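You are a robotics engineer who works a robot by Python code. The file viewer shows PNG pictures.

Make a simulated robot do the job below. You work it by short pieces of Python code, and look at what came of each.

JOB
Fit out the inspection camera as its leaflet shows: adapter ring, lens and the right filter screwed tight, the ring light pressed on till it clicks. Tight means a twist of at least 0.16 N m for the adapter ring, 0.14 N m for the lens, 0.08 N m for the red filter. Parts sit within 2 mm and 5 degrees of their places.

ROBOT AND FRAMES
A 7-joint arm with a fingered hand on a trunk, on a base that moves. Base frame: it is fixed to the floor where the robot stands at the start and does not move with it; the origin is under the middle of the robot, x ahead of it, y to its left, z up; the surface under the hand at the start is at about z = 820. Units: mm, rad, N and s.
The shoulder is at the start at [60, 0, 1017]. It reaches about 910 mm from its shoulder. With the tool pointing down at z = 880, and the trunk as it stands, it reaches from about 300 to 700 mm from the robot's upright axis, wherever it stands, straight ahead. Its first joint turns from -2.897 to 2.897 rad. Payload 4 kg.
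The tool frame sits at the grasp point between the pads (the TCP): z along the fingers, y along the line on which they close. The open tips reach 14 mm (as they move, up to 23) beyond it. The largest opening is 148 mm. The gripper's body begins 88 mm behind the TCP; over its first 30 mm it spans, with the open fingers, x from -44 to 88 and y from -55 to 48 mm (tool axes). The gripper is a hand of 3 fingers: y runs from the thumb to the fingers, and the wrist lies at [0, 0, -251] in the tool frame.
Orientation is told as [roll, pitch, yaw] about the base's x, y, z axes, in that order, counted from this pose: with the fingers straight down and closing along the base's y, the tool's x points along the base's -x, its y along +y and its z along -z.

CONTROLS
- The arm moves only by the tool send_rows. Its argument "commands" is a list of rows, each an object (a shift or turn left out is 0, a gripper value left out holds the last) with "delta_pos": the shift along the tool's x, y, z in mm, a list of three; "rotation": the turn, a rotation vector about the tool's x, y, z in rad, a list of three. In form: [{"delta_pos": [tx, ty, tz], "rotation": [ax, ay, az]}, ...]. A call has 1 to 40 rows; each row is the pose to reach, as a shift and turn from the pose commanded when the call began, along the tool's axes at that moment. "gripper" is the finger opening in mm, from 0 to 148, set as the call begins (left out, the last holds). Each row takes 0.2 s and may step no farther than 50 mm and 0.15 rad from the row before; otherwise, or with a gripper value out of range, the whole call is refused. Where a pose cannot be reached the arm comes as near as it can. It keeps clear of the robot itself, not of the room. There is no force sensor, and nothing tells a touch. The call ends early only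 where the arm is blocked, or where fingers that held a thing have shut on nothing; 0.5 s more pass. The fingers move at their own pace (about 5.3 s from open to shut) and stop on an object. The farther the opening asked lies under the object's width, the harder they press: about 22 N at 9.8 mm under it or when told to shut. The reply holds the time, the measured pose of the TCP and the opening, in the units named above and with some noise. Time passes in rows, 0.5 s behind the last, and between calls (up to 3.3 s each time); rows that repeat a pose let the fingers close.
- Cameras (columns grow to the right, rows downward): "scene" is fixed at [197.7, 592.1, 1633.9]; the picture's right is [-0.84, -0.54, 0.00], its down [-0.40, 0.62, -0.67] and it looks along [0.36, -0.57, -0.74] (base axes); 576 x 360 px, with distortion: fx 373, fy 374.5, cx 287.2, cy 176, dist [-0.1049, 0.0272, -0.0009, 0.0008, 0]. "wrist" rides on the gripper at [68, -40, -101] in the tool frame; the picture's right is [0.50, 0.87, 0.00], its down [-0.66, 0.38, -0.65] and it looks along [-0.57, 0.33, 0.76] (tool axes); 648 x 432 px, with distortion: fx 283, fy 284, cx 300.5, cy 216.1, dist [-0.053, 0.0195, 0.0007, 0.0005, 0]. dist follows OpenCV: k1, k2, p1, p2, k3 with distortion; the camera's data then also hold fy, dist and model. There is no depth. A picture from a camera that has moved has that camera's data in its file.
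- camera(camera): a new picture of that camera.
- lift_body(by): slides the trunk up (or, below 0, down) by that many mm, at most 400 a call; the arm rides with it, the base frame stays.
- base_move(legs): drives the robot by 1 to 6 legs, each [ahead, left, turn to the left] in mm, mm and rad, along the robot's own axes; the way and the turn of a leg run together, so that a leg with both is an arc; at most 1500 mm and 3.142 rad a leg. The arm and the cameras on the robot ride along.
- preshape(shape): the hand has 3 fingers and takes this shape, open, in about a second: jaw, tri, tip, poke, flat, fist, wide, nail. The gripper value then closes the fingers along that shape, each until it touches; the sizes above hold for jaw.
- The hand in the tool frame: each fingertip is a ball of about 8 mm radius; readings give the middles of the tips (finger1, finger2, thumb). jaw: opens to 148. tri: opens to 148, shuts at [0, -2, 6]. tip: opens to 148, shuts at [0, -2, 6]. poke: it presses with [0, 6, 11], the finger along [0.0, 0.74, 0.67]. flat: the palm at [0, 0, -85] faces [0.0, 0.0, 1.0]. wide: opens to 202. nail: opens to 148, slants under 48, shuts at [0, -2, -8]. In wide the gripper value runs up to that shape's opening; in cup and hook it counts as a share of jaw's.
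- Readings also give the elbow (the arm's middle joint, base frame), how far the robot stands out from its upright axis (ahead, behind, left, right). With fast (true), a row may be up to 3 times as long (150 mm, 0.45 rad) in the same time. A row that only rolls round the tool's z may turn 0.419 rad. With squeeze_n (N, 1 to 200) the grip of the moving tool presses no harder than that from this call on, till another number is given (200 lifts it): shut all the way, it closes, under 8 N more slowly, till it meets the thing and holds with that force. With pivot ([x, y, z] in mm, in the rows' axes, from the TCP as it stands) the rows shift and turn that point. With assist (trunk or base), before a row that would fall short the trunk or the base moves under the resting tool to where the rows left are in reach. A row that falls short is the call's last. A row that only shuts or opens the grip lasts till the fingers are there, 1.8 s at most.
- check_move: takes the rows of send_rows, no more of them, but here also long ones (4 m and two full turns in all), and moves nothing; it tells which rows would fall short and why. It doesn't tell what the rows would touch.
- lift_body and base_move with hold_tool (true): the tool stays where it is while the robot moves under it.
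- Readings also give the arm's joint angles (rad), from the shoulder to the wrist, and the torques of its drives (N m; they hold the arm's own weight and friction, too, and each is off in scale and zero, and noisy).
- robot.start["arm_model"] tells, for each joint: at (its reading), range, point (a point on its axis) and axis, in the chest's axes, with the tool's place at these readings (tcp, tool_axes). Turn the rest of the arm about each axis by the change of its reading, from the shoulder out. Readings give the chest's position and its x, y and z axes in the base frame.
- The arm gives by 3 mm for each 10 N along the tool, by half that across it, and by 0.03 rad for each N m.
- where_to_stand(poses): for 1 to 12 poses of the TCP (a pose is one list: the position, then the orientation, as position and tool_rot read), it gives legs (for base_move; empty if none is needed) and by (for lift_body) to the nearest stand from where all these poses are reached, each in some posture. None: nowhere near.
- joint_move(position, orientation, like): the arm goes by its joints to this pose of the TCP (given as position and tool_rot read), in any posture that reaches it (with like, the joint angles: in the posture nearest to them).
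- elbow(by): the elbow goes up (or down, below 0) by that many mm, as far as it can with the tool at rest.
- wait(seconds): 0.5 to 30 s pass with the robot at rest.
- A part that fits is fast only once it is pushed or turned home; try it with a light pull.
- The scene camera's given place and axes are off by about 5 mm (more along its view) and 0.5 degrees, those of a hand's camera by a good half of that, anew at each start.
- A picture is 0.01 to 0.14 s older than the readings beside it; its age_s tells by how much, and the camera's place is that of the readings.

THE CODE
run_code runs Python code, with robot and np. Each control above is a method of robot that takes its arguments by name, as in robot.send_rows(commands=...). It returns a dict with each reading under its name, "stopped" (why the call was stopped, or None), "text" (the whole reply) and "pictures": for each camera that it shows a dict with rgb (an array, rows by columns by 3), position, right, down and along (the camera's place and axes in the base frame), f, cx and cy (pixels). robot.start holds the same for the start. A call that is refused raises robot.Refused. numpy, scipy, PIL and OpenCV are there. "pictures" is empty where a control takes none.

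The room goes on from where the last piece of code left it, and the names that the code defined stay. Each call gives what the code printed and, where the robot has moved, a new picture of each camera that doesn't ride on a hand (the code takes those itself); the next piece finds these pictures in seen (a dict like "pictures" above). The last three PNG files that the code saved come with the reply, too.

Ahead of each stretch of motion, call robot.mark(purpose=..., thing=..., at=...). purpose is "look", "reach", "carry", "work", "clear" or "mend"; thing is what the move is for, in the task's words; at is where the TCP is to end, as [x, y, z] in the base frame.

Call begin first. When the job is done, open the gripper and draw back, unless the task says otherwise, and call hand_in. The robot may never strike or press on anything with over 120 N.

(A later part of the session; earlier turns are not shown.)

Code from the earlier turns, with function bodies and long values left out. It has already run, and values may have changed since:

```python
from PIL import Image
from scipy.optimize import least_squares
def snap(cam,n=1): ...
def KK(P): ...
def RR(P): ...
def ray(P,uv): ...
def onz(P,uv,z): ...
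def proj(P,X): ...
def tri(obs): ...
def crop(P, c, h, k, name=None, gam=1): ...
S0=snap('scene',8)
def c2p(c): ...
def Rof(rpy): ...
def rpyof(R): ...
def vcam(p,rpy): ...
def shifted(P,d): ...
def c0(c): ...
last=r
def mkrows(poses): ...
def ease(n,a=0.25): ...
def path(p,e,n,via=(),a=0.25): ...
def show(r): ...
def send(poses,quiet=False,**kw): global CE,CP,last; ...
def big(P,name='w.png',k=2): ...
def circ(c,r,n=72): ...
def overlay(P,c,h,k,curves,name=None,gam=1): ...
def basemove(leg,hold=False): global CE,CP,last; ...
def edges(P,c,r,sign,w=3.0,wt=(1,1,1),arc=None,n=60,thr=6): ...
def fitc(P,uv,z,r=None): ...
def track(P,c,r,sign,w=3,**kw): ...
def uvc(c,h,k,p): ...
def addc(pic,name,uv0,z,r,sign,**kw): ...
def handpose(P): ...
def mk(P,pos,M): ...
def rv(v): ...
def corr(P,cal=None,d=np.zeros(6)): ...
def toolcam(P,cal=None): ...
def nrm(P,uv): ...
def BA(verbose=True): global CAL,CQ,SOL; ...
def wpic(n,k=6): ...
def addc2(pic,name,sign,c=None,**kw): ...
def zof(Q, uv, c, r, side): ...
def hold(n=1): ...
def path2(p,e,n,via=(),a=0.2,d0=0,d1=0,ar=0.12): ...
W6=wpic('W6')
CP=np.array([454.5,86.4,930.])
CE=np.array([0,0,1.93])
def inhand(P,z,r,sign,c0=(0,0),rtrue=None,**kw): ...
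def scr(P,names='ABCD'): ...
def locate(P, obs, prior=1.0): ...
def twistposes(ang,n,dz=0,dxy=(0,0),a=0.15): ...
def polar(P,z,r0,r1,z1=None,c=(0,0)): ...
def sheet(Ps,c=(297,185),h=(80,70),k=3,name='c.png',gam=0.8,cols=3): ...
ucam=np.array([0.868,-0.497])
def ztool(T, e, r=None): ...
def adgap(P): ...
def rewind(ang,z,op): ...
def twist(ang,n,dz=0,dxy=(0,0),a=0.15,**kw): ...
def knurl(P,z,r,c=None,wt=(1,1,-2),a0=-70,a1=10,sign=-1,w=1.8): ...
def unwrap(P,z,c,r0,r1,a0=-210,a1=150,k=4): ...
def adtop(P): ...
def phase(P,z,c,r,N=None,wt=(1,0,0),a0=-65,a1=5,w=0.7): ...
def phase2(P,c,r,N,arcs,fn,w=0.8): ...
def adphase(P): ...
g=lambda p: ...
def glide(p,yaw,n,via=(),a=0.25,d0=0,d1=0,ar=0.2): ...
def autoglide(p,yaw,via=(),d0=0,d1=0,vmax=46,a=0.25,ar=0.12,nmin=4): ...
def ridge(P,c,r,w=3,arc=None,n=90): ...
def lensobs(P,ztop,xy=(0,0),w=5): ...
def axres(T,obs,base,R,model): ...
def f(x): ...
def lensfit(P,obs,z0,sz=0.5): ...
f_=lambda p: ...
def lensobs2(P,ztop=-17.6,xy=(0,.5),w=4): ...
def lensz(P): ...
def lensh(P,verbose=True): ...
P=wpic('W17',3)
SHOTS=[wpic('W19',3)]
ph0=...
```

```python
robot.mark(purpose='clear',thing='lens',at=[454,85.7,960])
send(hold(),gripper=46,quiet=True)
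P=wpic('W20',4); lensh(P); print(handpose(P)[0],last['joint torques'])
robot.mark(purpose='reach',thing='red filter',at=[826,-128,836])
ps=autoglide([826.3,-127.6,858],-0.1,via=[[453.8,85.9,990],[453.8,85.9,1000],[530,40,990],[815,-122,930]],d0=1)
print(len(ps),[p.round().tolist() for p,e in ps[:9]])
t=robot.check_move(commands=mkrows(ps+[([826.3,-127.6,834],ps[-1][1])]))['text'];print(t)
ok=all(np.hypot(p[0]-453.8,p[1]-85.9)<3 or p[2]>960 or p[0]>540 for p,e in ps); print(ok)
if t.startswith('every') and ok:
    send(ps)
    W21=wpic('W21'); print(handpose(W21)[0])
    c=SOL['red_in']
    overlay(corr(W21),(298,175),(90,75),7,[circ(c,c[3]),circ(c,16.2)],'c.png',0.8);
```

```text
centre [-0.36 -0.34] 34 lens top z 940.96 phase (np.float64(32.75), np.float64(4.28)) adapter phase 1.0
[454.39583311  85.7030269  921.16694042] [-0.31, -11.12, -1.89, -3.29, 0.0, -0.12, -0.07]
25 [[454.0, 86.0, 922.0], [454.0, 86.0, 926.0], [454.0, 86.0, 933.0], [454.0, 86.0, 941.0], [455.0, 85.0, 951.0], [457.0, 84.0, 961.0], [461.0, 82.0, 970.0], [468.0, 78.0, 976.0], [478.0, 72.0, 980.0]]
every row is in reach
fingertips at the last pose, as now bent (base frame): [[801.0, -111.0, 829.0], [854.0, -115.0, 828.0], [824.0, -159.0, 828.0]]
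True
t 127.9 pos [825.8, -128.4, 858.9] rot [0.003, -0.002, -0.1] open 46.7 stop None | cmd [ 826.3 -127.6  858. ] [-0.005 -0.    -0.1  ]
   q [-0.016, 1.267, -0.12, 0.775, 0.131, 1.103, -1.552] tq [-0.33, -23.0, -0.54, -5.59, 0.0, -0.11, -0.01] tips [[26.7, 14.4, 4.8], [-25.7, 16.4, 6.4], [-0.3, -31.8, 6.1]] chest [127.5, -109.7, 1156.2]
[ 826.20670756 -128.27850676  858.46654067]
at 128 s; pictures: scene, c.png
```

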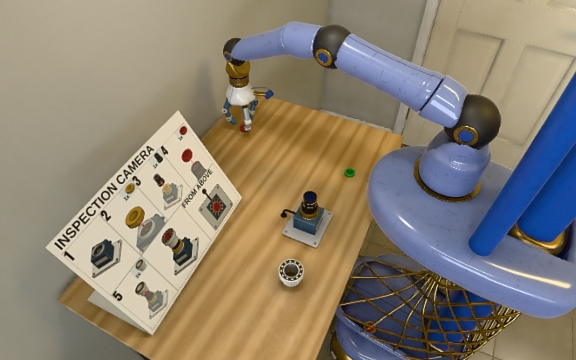

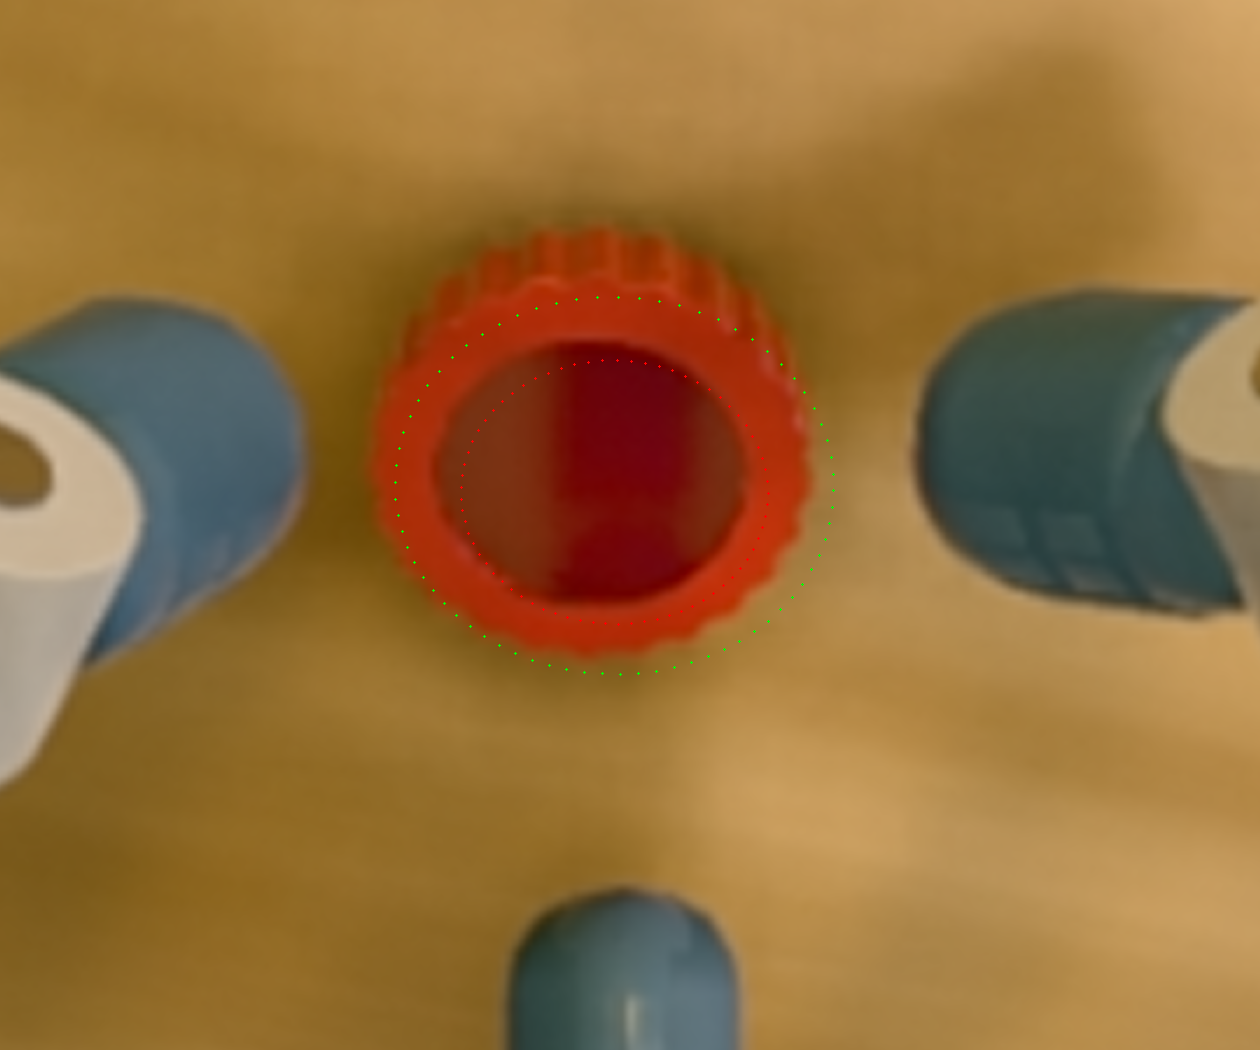

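```python
Q=corr(W21); f=lambda p:uvc((298,175),(90,75),7,p)
e=track(Q,onz(Q,f((590,472)),833.2),11.35,1,w=3,wt=(1,0,0))
for z in [831,832,833,834,835]: print(fitc(Q,e,z))
c=fitc(Q,e,833.2)[0]
print([np.linalg.norm(onz(Q,f(p),833.2)[:2]-c[:2]) for p in [(372,470),(812,470),(590,658),(545,278),(600,274)]],zof(Q,f((600,227)),c,16.4,-1))
print(W21['position'],last['position'],rpyof(handpose(W21)[1]))
```

```text
circle [ 825.81 -130.57  833.2 ] 11.38 0.17 60
(array([ 827.0664343 , -130.07227115,  831.        ]), np.float64(11.582341003472512), np.float64(0.16795305175794706))
(array([ 826.49459687, -130.30067275,  832.        ]), np.float64(11.491571913257701), np.float64(0.1666256418651054))
(array([ 825.92276114, -130.5290744 ,  833.        ]), np.float64(11.400803581443215), np.float64(0.16529843841408498))
(array([ 825.35092712, -130.75747608,  834.        ]), np.float64(11.310036012447537), np.float64(0.16397144198332986))
(array([ 824.77909485, -130.98587781,  835.        ]), np.float64(11.219269213745427), np.float64(0.16264465351721638))
[np.float64(16.046774748811508), np.float64(16.222196880894494), np.float64(16.251937170883632), np.float64(16.231628058879036), np.float64(16.282415532234413)] 826.0452639303146
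[ 754.5 -160.9  959.4] [825.8, -128.4, 858.9] [ 0.00370706 -0.00125732 -0.10142615]
at 128 s; pictures: none, as the robot has not moved
```

```python
robot.mark(purpose='reach',thing='red filter',at=[825.7,-130.6,835])
send(glide([825.9,-129.9,834.3],CE[2],6),gripper=41)
W22=wpic('W22'); print(handpose(W22)[0])
Q=corr(W22); e=track(Q,[825.7,-130.6,833.3],11.35,1,w=3,wt=(1,0,0))
overlay(Q,(298,195),(90,75),7,[circ([825.7,-130.6,833.3],11.35)]+[[W22['hp'][0]+W22['hp'][1]@t] for t in np.array(last['fingertips'])],'c.png',0.8);
```

```text
t 129.4 pos [826.6, -131.5, 835.0] rot [0.004, -0.002, -0.103] open 39.8 stop None | cmd [ 825.9 -129.9  834.3] [-0.005 -0.    -0.1  ]
   q [-0.01, 1.314, -0.115, 0.75, 0.131, 1.08, -1.55] tq [0.03, -20.8, -0.92, -5.37, -0.15, -0.14, -0.03] tips [[24.6, 13.6, 5.3], [-24.8, 14.4, 6.3], [0.4, -28.0, 6.5]] chest [128.9, -110.5, 1155.8]
[ 826.62945111 -130.28391574  835.38440748]
  circle [ 826.09 -131.09  833.3 ] 11.32 0.12 60
at 129 s; pictures: scene, c.png
```

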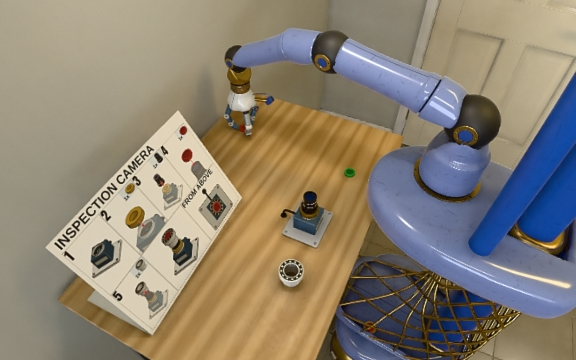

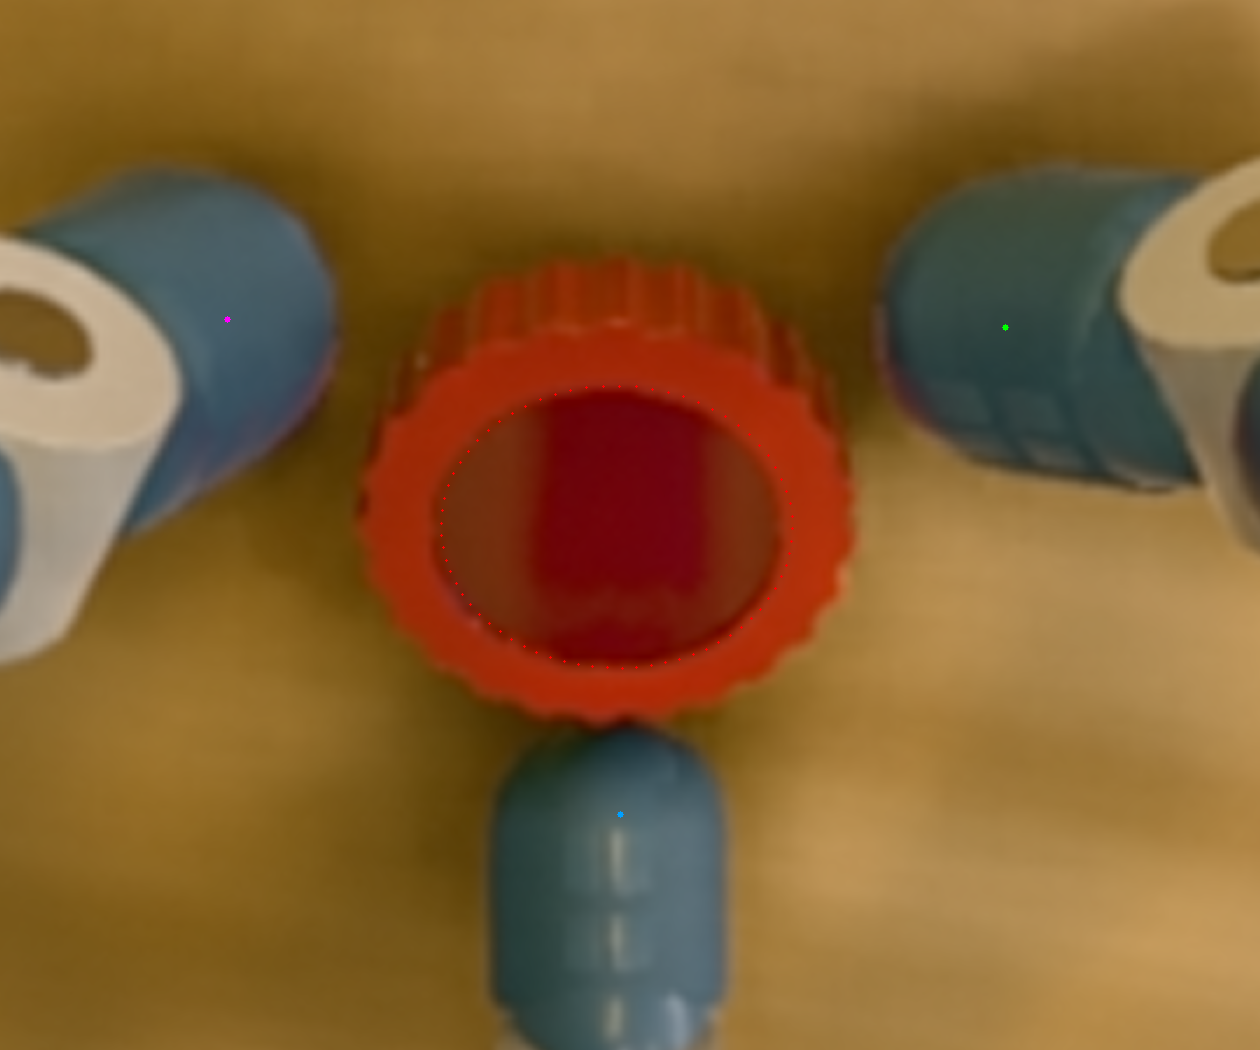

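```python
send([(CP+[-0.3,-0.3,0.6],CE.copy())]*3,gripper=0,squeeze_n=8)
W23=wpic('W23'); print(handpose(W23)[0])
e23=inhand(W23,2.0,11.35,1,rtrue=11.35,w=3,wt=(1,0,0))
crop(W23,(298,195),(90,75),7,'c.png',0.8);
```

```text
t 130.7 pos [826.8, -131.4, 834.8] rot [0.004, -0.004, -0.103] open 28.1 stop None | cmd [ 825.6 -130.2  834.9] [-0.005 -0.    -0.1  ]
   q [-0.01, 1.312, -0.115, 0.754, 0.131, 1.079, -1.55] tq [-0.37, -22.33, -0.47, -5.8, 0.02, -0.01, -0.07] tips [[20.0, 10.3, 5.6], [-19.1, 10.7, 5.9], [-0.7, -21.6, 6.7]] chest [129.2, -110.6, 1155.7]
[ 826.88623826 -130.19384569  835.17176077]
  circle [1.05 0.25 2.  ] 11.31 0.13 60
  by size (array([0.78366962, 0.39411848, 2.4       ]), np.float64(11.35013565203392), np.float64(0.13417948722494896))
at 131 s; pictures: scene, c.png
```

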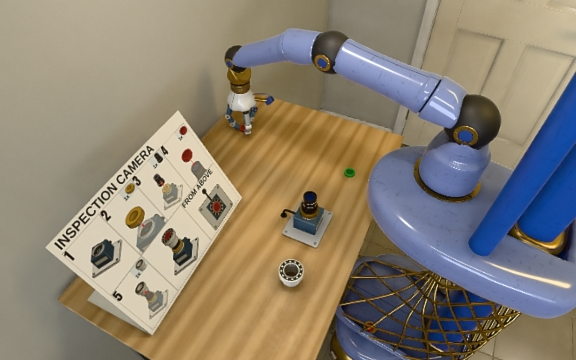

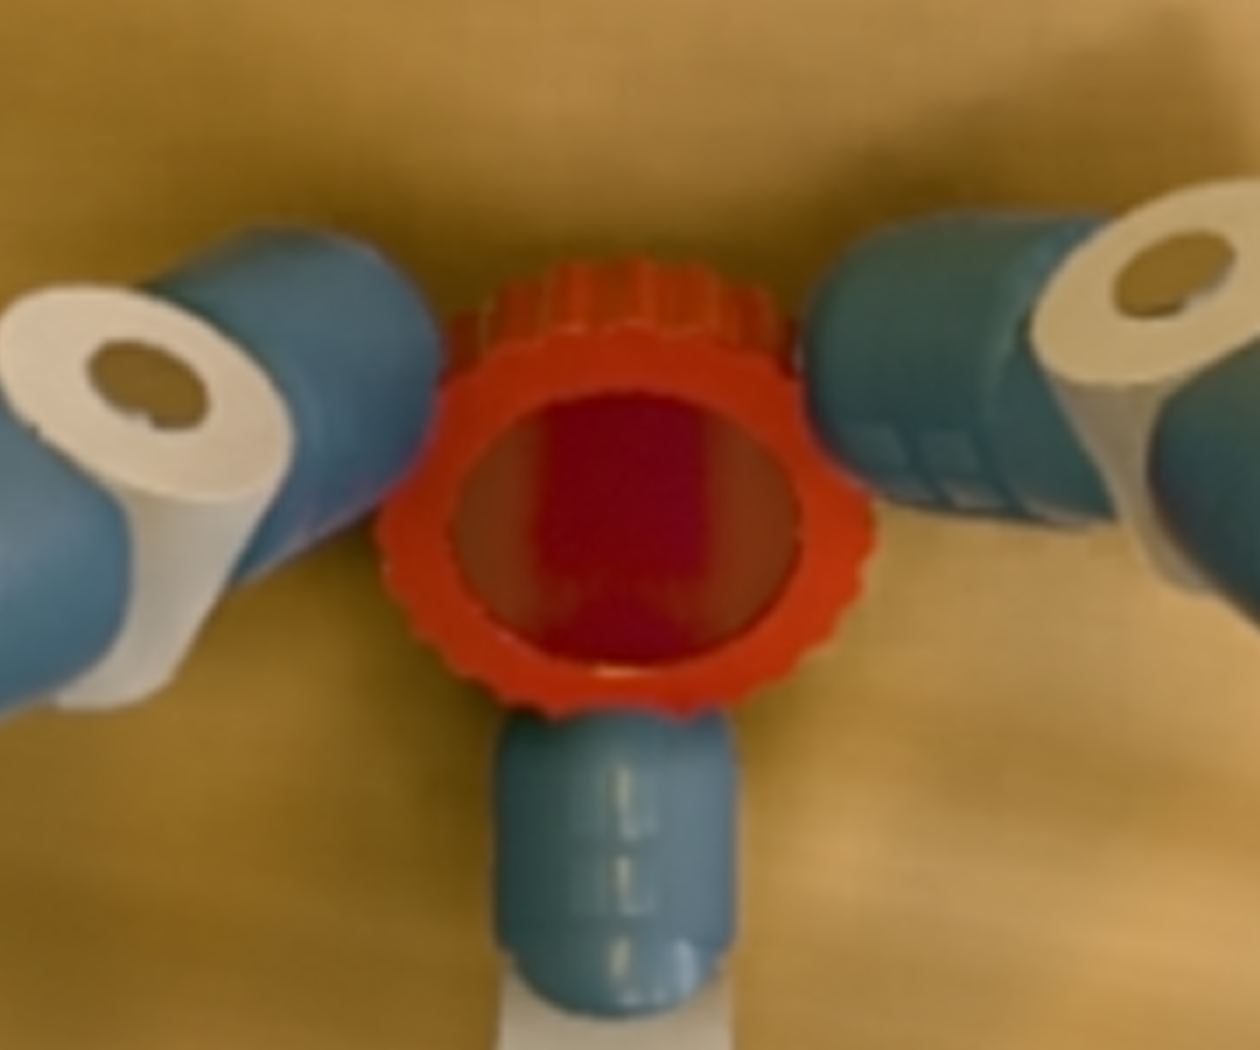

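```python
robot.mark(purpose='carry',thing='red filter',at=[454.5,85.8,954])
ps=autoglide([454.0,86.3,974],2.7,via=[[824,-129,930],[700,-110,990],[456,83,1030]],d0=2)
print(len(ps),[p.round().tolist() for p,e in ps[::2]])
t=robot.check_move(commands=mkrows(ps))['text'];print(t)
if t.startswith('every'):
    send(ps)
    W24=wpic('W24'); print(handpose(W24)[0])
    e24=inhand(W24,2.0,11.35,1,rtrue=11.35,w=3,wt=(1,0,0))
    overlay(corr(W24),(298,135),(150,135),4.5,[circ([454.55,85.9,941],16.4),circ([454.55,85.9,892.8],24.8)]+scr(W24),'c.png',0.7);
```

```text
24 [[826.0, -130.0, 837.0], [824.0, -130.0, 850.0], [815.0, -127.0, 876.0], [789.0, -118.0, 909.0], [747.0, -100.0, 939.0], [693.0, -72.0, 964.0], [631.0, -37.0, 983.0], [569.0, 3.0, 995.0], [512.0, 42.0, 998.0], [472.0, 72.0, 993.0], [457.0, 84.0, 982.0], [454.0, 86.0, 975.0]]
every row is in reach
fingertips at the last pose, as now bent (base frame): [[467.0, 67.0, 969.0], [432.0, 83.0, 968.0], [463.0, 104.0, 968.0]]
t 136.0 pos [454.3, 86.0, 974.0] rot [0.003, 0.002, 2.697] open 28.1 stop None | cmd [454.   86.3 974. ] [0.005 0.002 2.7  ]
   q [0.321, 0.478, 1.105, 2.297, -0.663, 0.733, -3.009] tq [-0.61, -9.28, 2.93, -3.76, 0.07, -0.19, -0.07] tips [[18.9, 11.5, 4.6], [-19.1, 10.7, 5.9], [-0.7, -21.6, 6.7]] chest [129.2, -110.5, 1155.6]
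[454.69100794  86.13558174 974.16362294]
  circle [0.6  0.28 2.  ] 11.3 0.08 60
  by size (array([0.3398207 , 0.42730555, 2.4       ]), np.float64(11.344642152276169), np.float64(0.07784222813160416))
at 136 s; pictures: scene, c.png
```

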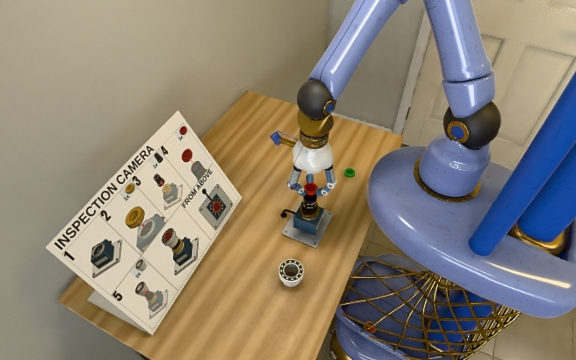

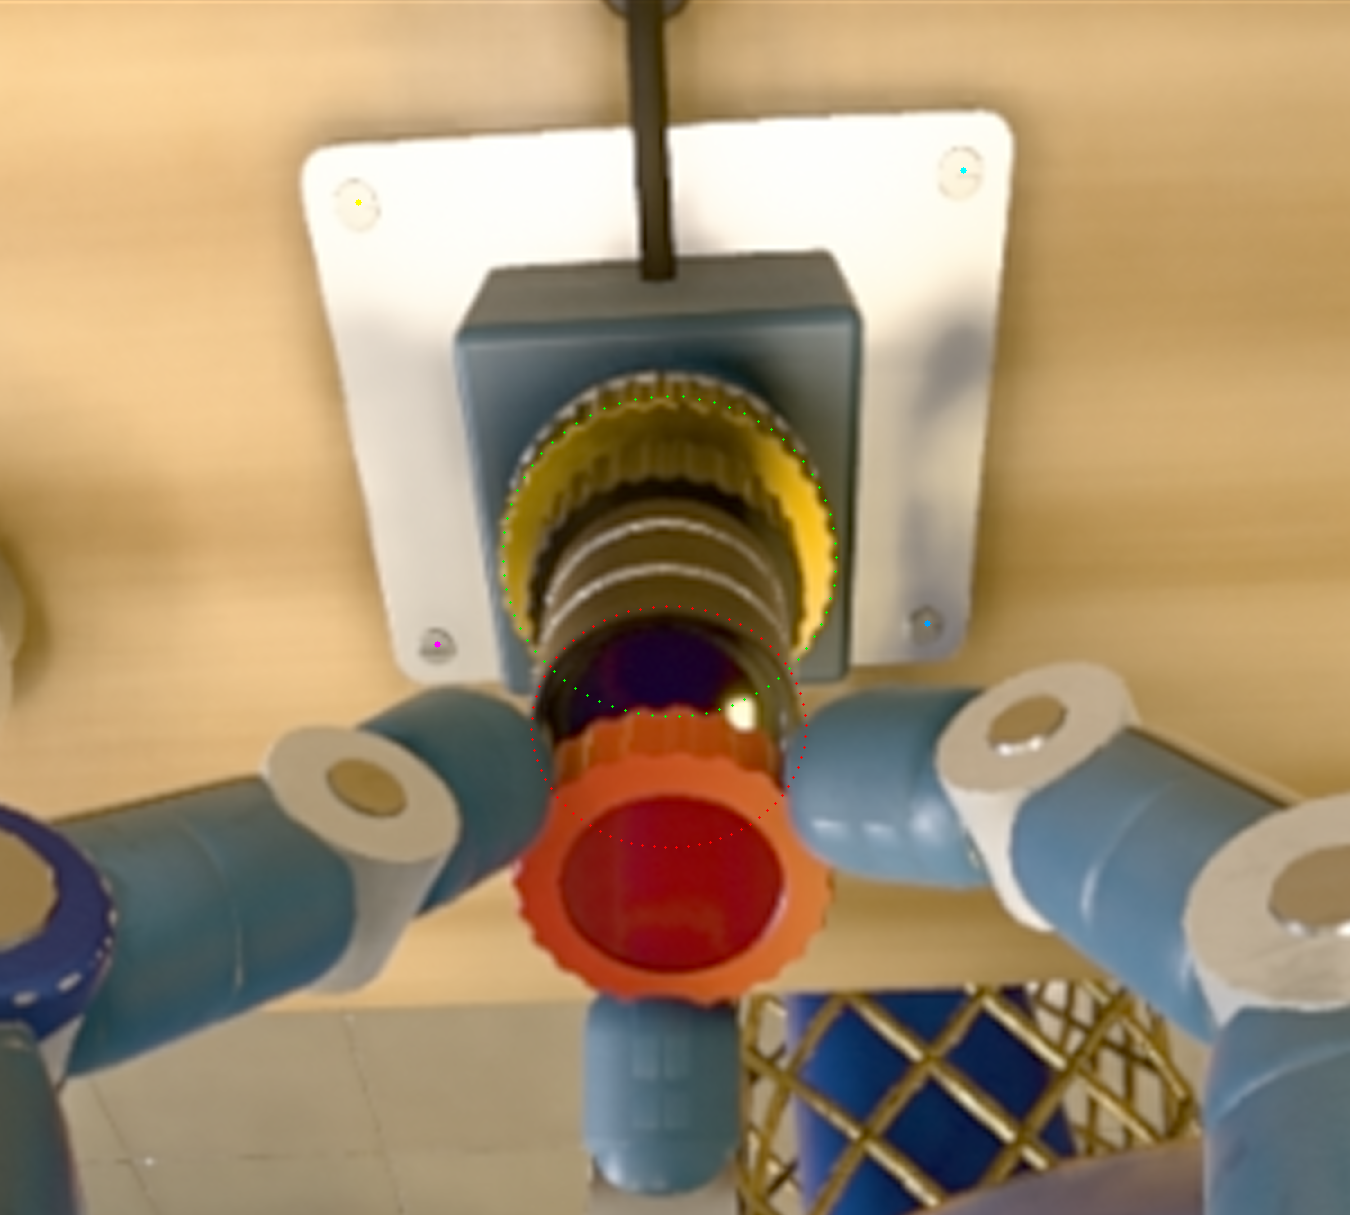

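```python
f_=lambda p:uvc((298,135),(150,135),4.5,p)
Q=locate(W24,[('C',f_((357,204))),('D',f_((961,173))),('B',f_((437,646))),('A',f_((926,624)))])
ax=np.array([454.58,85.85])
rs=[ridge(Q,[*ax,941-h],16.67,3,arc=lambda u,n:n[1]<-.3) for h in (10.88,24.83)]
lc=[]
for e,h in zip(rs,(10.88,24.83)):
    X=onz(Q,e,941-h)[:,:2]; lc.append(least_squares(lambda q:np.linalg.norm(X-q,axis=1)-16.67,ax).x)
p,R=Q['hand']; fb=p+R@[0.5,0.33,14]; print('lens',lc,'filter foot',fb)
d=np.mean(lc+[ax],0)-fb[:2]; print(d)
if np.linalg.norm(d)<2:
    send(glide([CP[0]+d[0],CP[1]+d[1],952.2],2.58,7,via=[[CP[0]+d[0],CP[1]+d[1],958]]))
    W25=wpic('W25'); print(handpose(W25)[0])
    e25=inhand(W25,2.0,11.35,1,rtrue=11.35,w=3,wt=(1,0,0))
    overlay(corr(W25),(298,135),(150,135),4.5,[circ([*ax,941-10.88],16.67),circ([*ax,892.8],24.8)]+scr(W25),'c.png',0.7);
```

```text
hand [455.04  85.97 974.29] [0.0038 0.0035 2.6964] d [ 0.35 -0.17  0.13 -0.11 -0.19 -0.09]
lens [array([454.34776912,  86.09282717]), array([454.30555814,  86.15267055])] filter foot [455.37060348  85.38532171 960.29767028]
[-0.95949439  0.64651087]
t 137.5 pos [454.0, 85.8, 953.6] rot [-0.005, 0.001, 2.58] open 27.6 stop None | cmd [453.   86.9 952.2] [0.004 0.003 2.58 ]
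   q [0.305, 0.565, 1.098, 2.316, -0.813, 0.717, -2.763] tq [-0.18, -8.99, 3.22, -1.74, 0.39, 0.03, -0.09] tips [[19.7, 10.9, 5.8], [-19.1, 10.7, 5.9], [-0.7, -21.6, 6.7]] chest [129.3, -110.7, 1155.6]
[454.32711677  86.28146545 953.69761984]
  circle [1.1  0.27 2.  ] 11.35 0.09 60
  by size (array([1.10350189, 0.27395311, 2.        ]), np.float64(11.352424535785419), np.float64(0.08623087906348215))
at 138 s; pictures: scene, c.png
```

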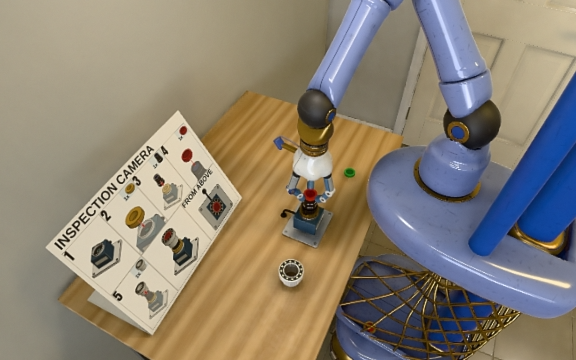

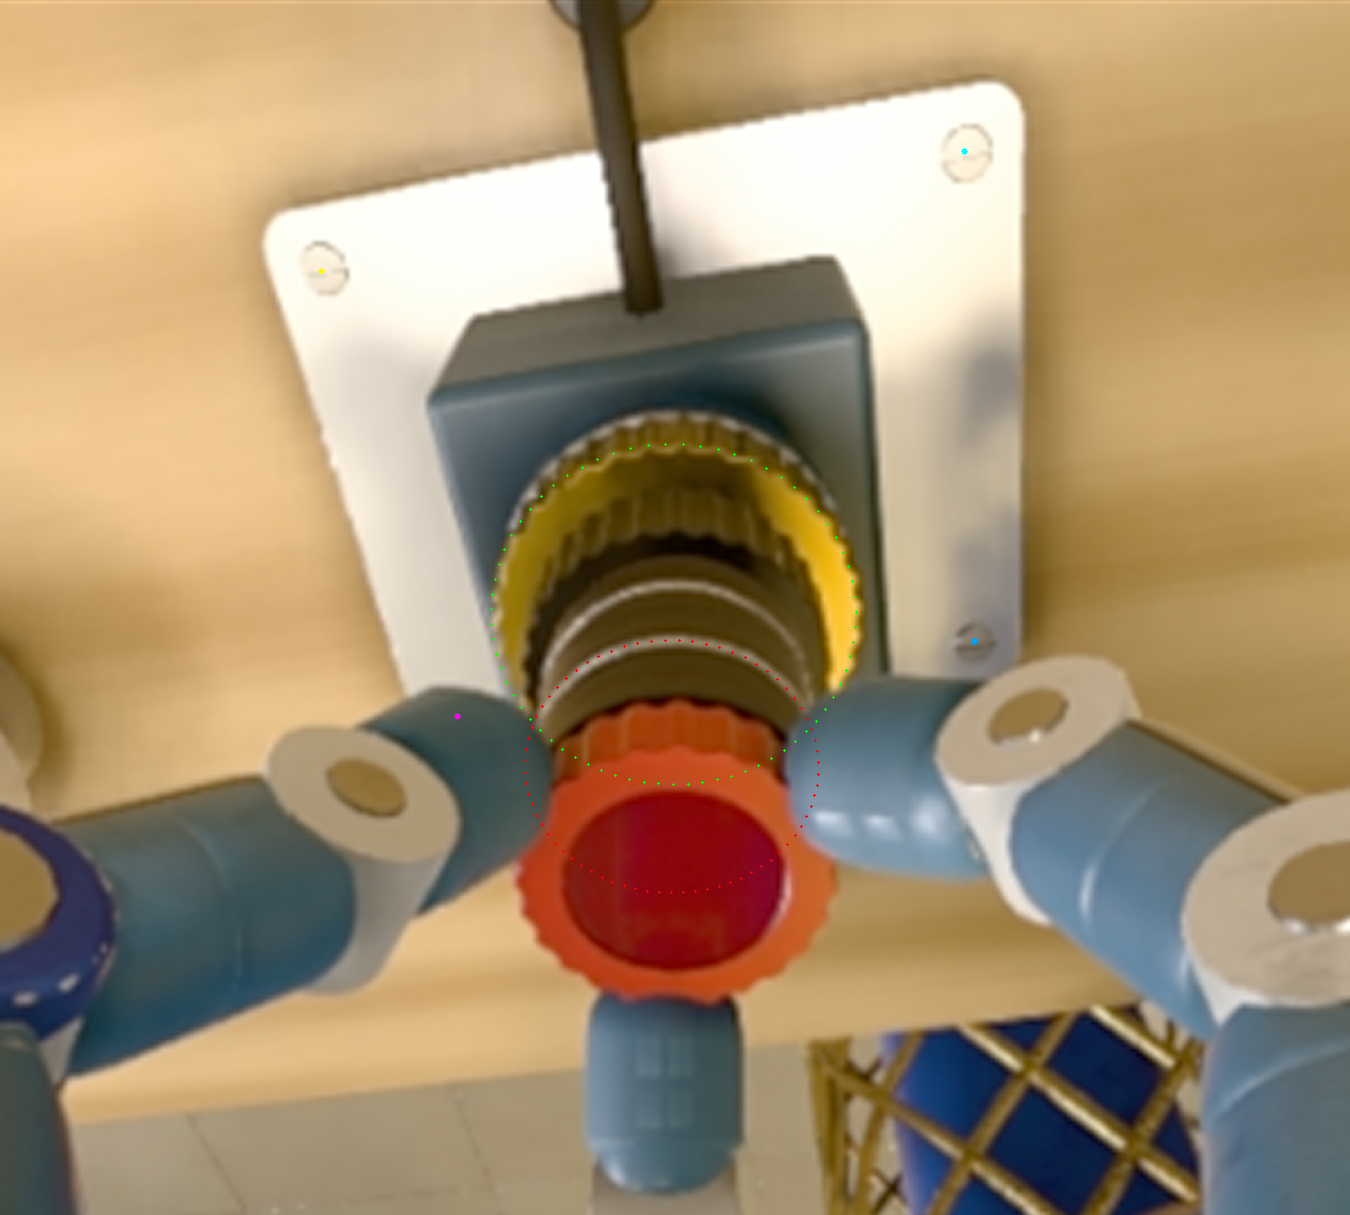

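```python
def filt(P):
    T=toolcam(P); p=handpose(P)[0]; zl=p[2]-941
    e=edges(T,[0.4,0.2,1.7],11.35,1,4.5,wt=(1,0,0),thr=4); c=fitc(T,e,1.7)[0]; e=edges(T,c,11.35,1,1.5,wt=(1,0,0),thr=4)
    w=ridge(T,[0.4,0.2,zl+10.88],16.67,4,arc=lambda u,n:n[1]<-.55); X=onz(T,w,zl+10.88)[:,:2]
    lc=least_squares(lambda q:np.linalg.norm(X-q,axis=1)-16.67,[0,0],loss='soft_l1',f_scale=.15).x
    zs=np.arange(-4,8,.5); a=[(fitc(T,e,z)[0][:2]-lc)@ucam for z in zs]; z=np.interp(0,a[::-1],zs[::-1]); c,r_,_=fitc(T,e,z)
    ph=phase2(P,c,15.9,24,[(-175,-115),(55,115)],lambda im:im[...,1]/(im.sum(2)+10),w=.6)
    print('   lens axis',lc.round(2),'filter top in tool',round(z,2),'r',round(r_,2),'lat',round((c[:2]-lc)@[.497,.868],2),'height over lens',round(zl-z,2),'phase',ph); return ph[0]
robot.mark(purpose='work',thing='red filter',at=[454.5,85.8,951])
SHOTS=[W25]; ph0=filt(W25)
for i in range(3):
    r_,p,lag=twist(np.radians([142.5,142.5,127.5][i]),8,[0.9,0.3,0.2][i],dxy=(0.8,-0.9) if i==0 else (0,0))
    ph=filt(SHOTS[-1]); slip=abs((ph-ph0+7.5)%15-7.5); ph0=ph
    if r_['stopped'] or abs(r_['joint torques'][6]+0.025)>0.1 or slip>4: break
sheet(SHOTS,c=(297,180),h=(70,60),k=5,cols=2,gam=.7)
```

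```text
lens axis [0.57 0.7 ] filter top in tool 2.89 r 11.45 lat -0.11 height over lens 9.81 phase [-5.86, -5.11, -6.62]
t 139.6 yaw 0.09 pos [455.1  85.  953.4] cmdz 951.3 lag -0.0081 q7 -0.719 tq [-0.35, -9.55, 1.87, -2.97, 0.23, -0.34, -0.04] open 27.6 tips [[19.7, 10.9, 5.8], [-19.1, 10.7, 5.9], [-0.7, -21.6, 6.7]]
   lens axis [0.05 0.01] filter top in tool 2.89 r 11.42 lat 0.17 height over lens 9.52 phase [-6.26, -5.99, -6.53]
t 141.6 yaw -2.39 pos [454.4  86.4 953.8] cmdz 951.0 lag -0.0019 q7 1.417 tq [-0.22, -10.27, -0.7, -3.35, -0.1, -0.37, -0.02] open 28.5 tips [[19.3, 12.4, 5.1], [-19.6, 9.8, 6.3], [-0.7, -21.6, 6.7]]
   lens axis [-0.61  0.57] filter top in tool 3.18 r 11.47 lat -0.19 height over lens 9.67 phase [-4.96, -4.61, -5.32]
t 143.5 yaw -4.62 pos [455.6  85.3 952.7] cmdz 950.8 lag -0.0068 q7 3.021 tq [-0.81, -8.42, -2.52, -2.4, -0.07, 0.35, -0.01] open 27.9 tips [[18.9, 10.8, 4.2], [-18.5, 10.8, 5.6], [-0.7, -21.6, 6.7]]
   lens axis [0.03 0.27] filter top in tool 2.35 r 11.5 lat -0.05 height over lens 9.31 phase [-5.82, -4.72, -6.93]
at 143 s; pictures: scene, c.png
```

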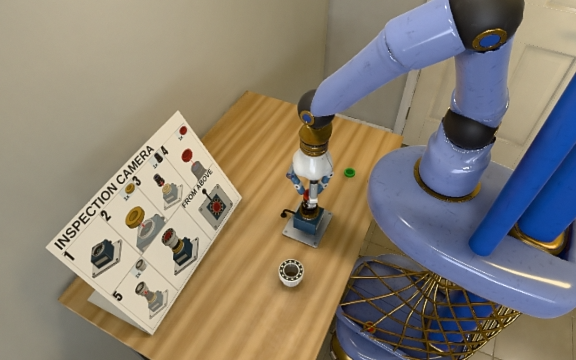

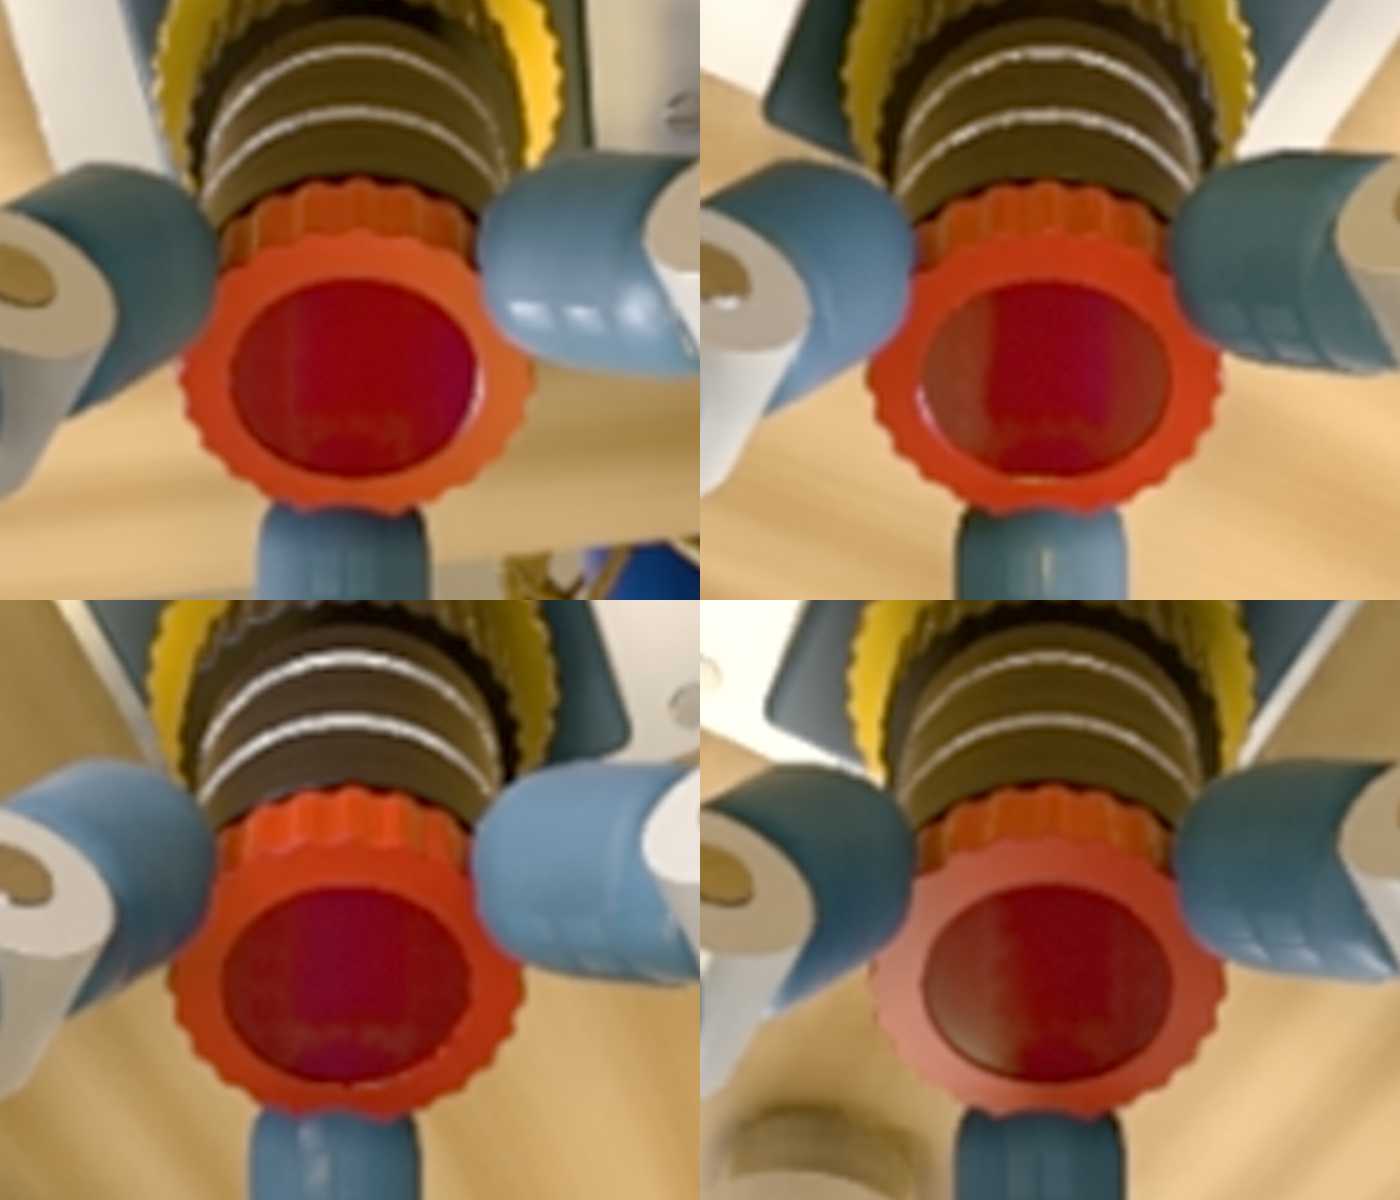

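```python
def fstroke(z,chunks,back):
    global SHOTS
    rewind(back,z,41)
    SHOTS=[wpic('Wt',3)]; ph0=filt(SHOTS[0])
    for i,a_ in enumerate(chunks):
        r_,p,lag=twist(np.radians(a_),int(np.ceil(a_/19))+(a_<100),0.7 if i==0 else 0.1,**(dict(gripper=0,squeeze_n=8) if i==0 else {}))
        ph=filt(SHOTS[-1]); slip=abs((ph-ph0+7.5)%15-7.5); ph0=ph
        if r_['stopped'] or abs(r_['joint torques'][6]+0.025)>0.1 or slip>4: break
    sheet(SHOTS,c=(297,180),h=(60,55),k=4,cols=3,gam=.7)
fstroke(951.9,[142.5,127.5,112.5],6.9)
```

```text
t 148.6 pos [454.2, 84.3, 951.7] rot [-0.003, 0.003, 2.28] open 40.4 stop None | cmd [453.8  86.  951.9] [0.003 0.004 2.281]
   q [-0.11, 0.36, 0.59, 2.314, -0.387, 0.557, -2.852] tq [-0.55, -9.76, 1.83, -3.91, -0.08, -0.01, -0.06] tips [[25.0, 14.2, 5.7], [-25.1, 14.4, 5.9], [0.2, -28.7, 5.2]] chest [128.7, -111.4, 1154.3]
   lens axis [ 0.04 -0.34] filter top in tool 1.96 r 11.47 lat -0.09 height over lens 9.25 phase [-1.57, -1.03, -2.11]
t 151.6 yaw -0.21 pos [454.   85.2 951.4] cmdz 951.2 lag -0.0059 q7 -0.682 tq [-1.42, -10.96, 1.09, -4.02, 0.42, -0.2, -0.01] open 28.1 tips [[19.0, 11.5, 5.4], [-19.1, 10.4, 6.1], [0.4, -21.1, 5.7]]
   lens axis [-0.11  0.13] filter top in tool 1.38 r 11.44 lat 0.2 height over lens 9.01 phase [0.73, 1.15, 0.31]
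t 153.4 yaw -2.43 pos [453.8  85.5 951.6] cmdz 951.1 lag -0.0027 q7 1.22 tq [0.22, -11.37, -2.0, -4.0, -0.34, -0.4, -0.04] open 28.2 tips [[19.0, 11.5, 5.4], [-18.6, 10.2, 6.9], [0.4, -21.1, 5.7]]
   lens axis [0.02 0.41] filter top in tool 1.84 r 11.39 lat -0.15 height over lens 8.77 phase [-0.06, 0.1, -0.21]
t 154.9 yaw -4.4 pos [454.5  86.3 951.3] cmdz 951.0 lag -0.0063 q7 2.808 tq [-0.47, -9.73, -2.74, -3.06, -0.12, 0.5, -0.02] open 27.8 tips [[19.2, 11.6, 5.4], [-17.5, 11.0, 6.8], [0.4, -21.1, 5.7]]
   lens axis [0.44 0.39] filter top in tool 1.49 r 11.45 lat -0.07 height over lens 8.79 phase [-1.37, -0.6, -2.14]
at 155 s; pictures: scene, c.png
```

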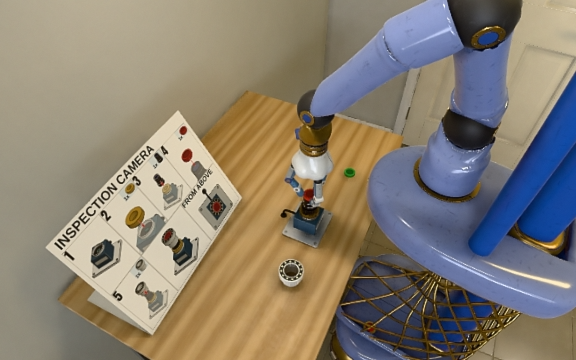

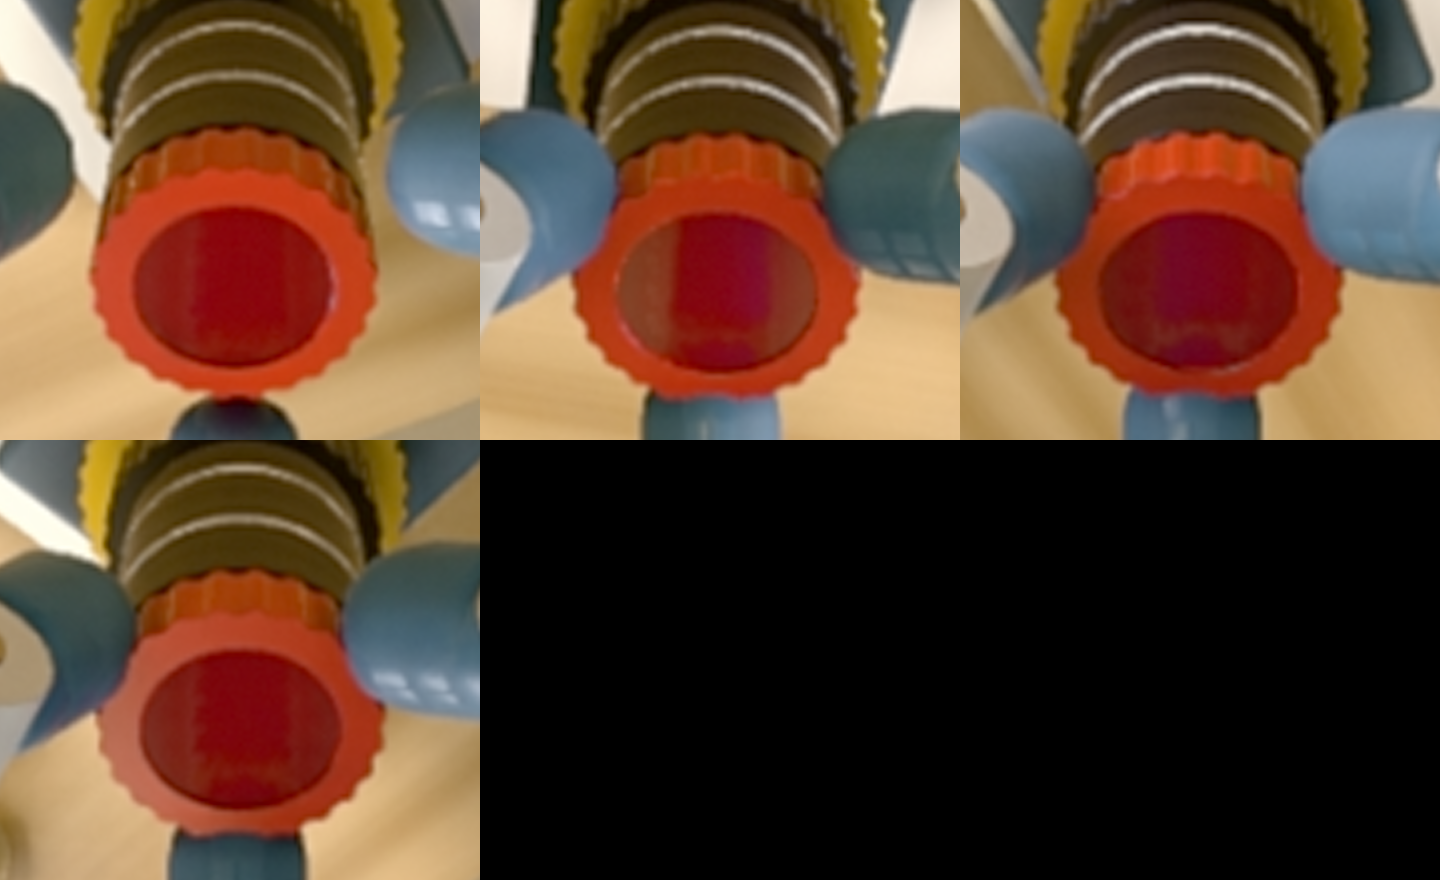

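```python
fstroke(952.5,[112.5,97.5,97.5,82.5],6.68)
```

```text
t 160.1 pos [453.0, 84.7, 952.5] rot [0.0, 0.007, 2.289] open 39.4 stop None | cmd [453.8  86.  952.5] [0.003 0.004 2.285]
   q [-0.112, 0.356, 0.588, 2.314, -0.384, 0.56, -2.861] tq [0.17, -9.92, 1.26, -4.16, 0.07, -0.12, -0.08] tips [[24.6, 14.4, 6.4], [-23.6, 14.0, 5.4], [0.2, -28.9, 5.8]] chest [128.6, -109.7, 1154.2]
   lens axis [ 0.03 -0.07] filter top in tool 3.31 r 11.47 lat -0.04 height over lens 8.66 phase [6.57, 7.17, 5.96]
t 162.6 yaw 0.32 pos [454.7  85.2 952.1] cmdz 951.8 lag -0.0076 q7 -1.154 tq [-0.18, -10.11, 0.98, -3.87, 0.04, 0.04, -0.06] open 28.2 tips [[20.1, 10.7, 4.9], [-18.8, 10.9, 6.2], [0.5, -22.0, 6.1]]
   lens axis [ 0.34 -0.25] filter top in tool 2.75 r 11.41 lat 0.13 height over lens 8.36 phase [6.03, 6.5, 5.57]
t 164.5 yaw -1.38 pos [454.4  85.5 952.2] cmdz 951.7 lag -0.0078 q7 0.34 tq [-0.25, -10.77, 0.12, -3.66, 0.11, -0.14, -0.08] open 28.8 tips [[19.0, 10.5, 5.1], [-18.8, 10.9, 6.2], [0.5, -22.0, 6.1]]
   lens axis [-0.07 -0.19] filter top in tool 3.17 r 11.37 lat 0.06 height over lens 8.06 phase [6.57, 6.34, 6.79]
t 166.4 yaw -3.08 pos [454.8  86.1 952.4] cmdz 951.6 lag 0.0014 q7 1.78 tq [-0.55, -10.64, -1.08, -3.95, 0.18, -0.23, 0.12] open 28.4 tips [[20.1, 8.7, 4.9], [-16.3, 14.1, 6.5], [0.5, -22.0, 6.1]]
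   lens axis [-0.46 -0.33] filter top in tool 2.98 r 11.44 lat -0.13 height over lens 8.45 phase [0.07, 0.98, -0.84]
at 166 s; pictures: scene, c.png
```

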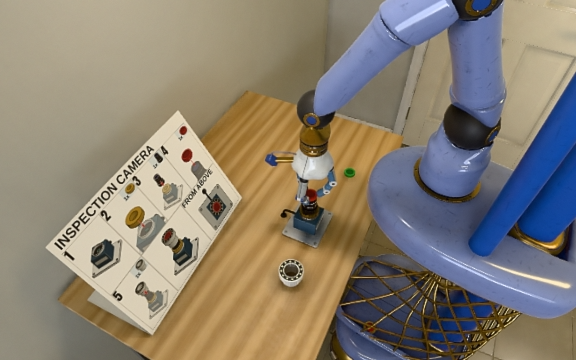

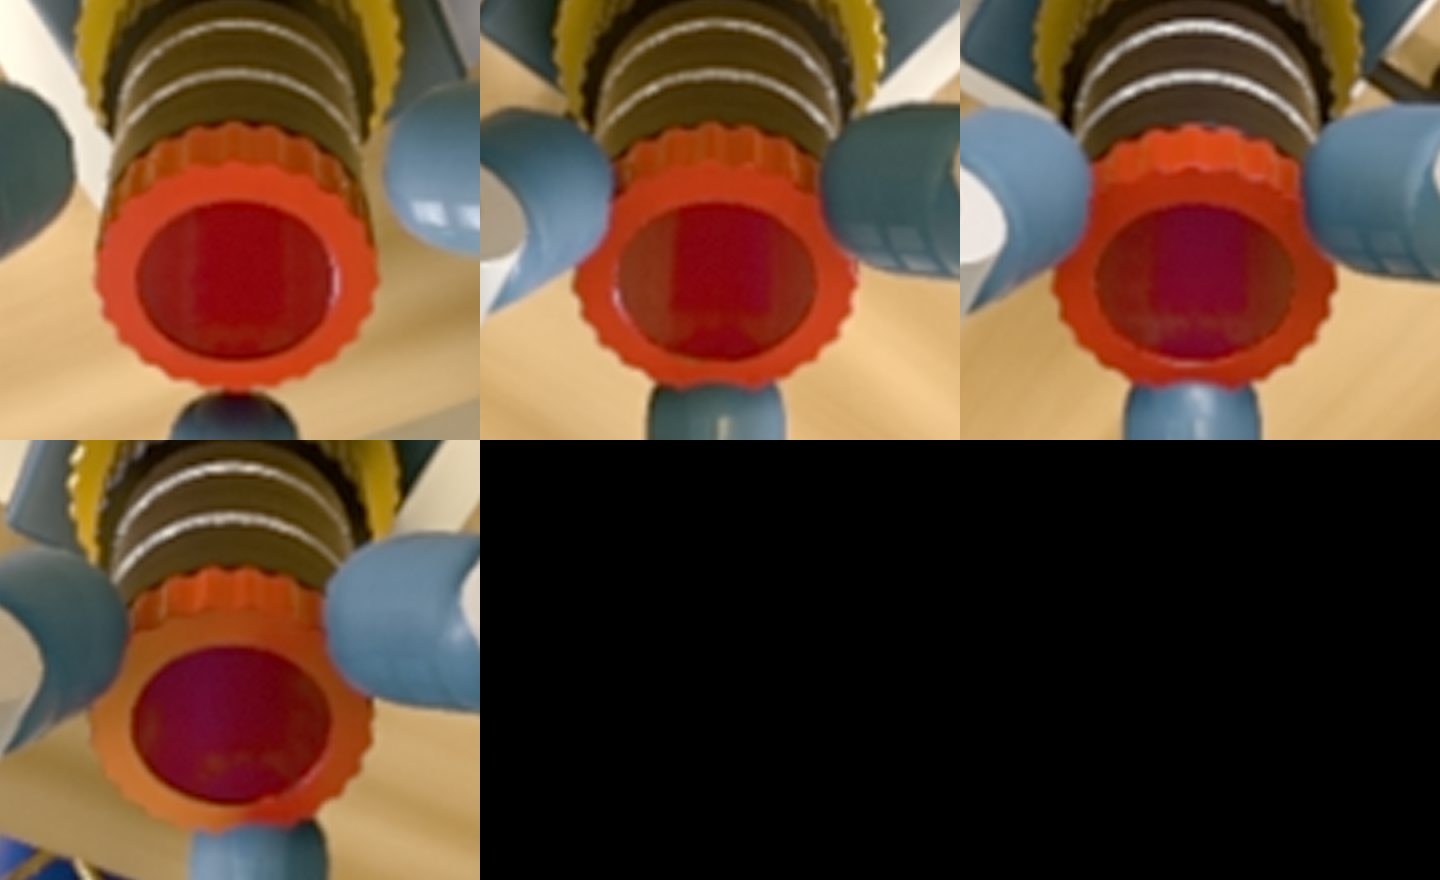

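```python
r_,p,lag=twist(np.radians(7),2,0,a=0); filt(SHOTS[-1])
# ring light geometry from earlier pictures
Image.fromarray(np.hstack([crop(W6,(203,255),42,9,None,0.9),crop(S0,(291.3,272.5),21,18,None,0.9)])).save('c.png')
```

```text
t 167.2 yaw -3.2 pos [454.6  86.4 952. ] cmdz 951.6 lag 0.0076 q7 1.88 tq [0.09, -10.22, -2.11, -3.33, 0.22, -0.15, 0.24] open 28.5 tips [[20.1, 8.7, 4.9], [-20.6, 9.8, 5.6], [-0.3, -20.8, 5.2]]
   lens axis [-0.01  0.44] filter top in tool 2.76 r 11.43 lat -0.15 height over lens 8.29 phase [-6.42, -6.01, -6.82]
at 167 s; pictures: scene, c.png
```

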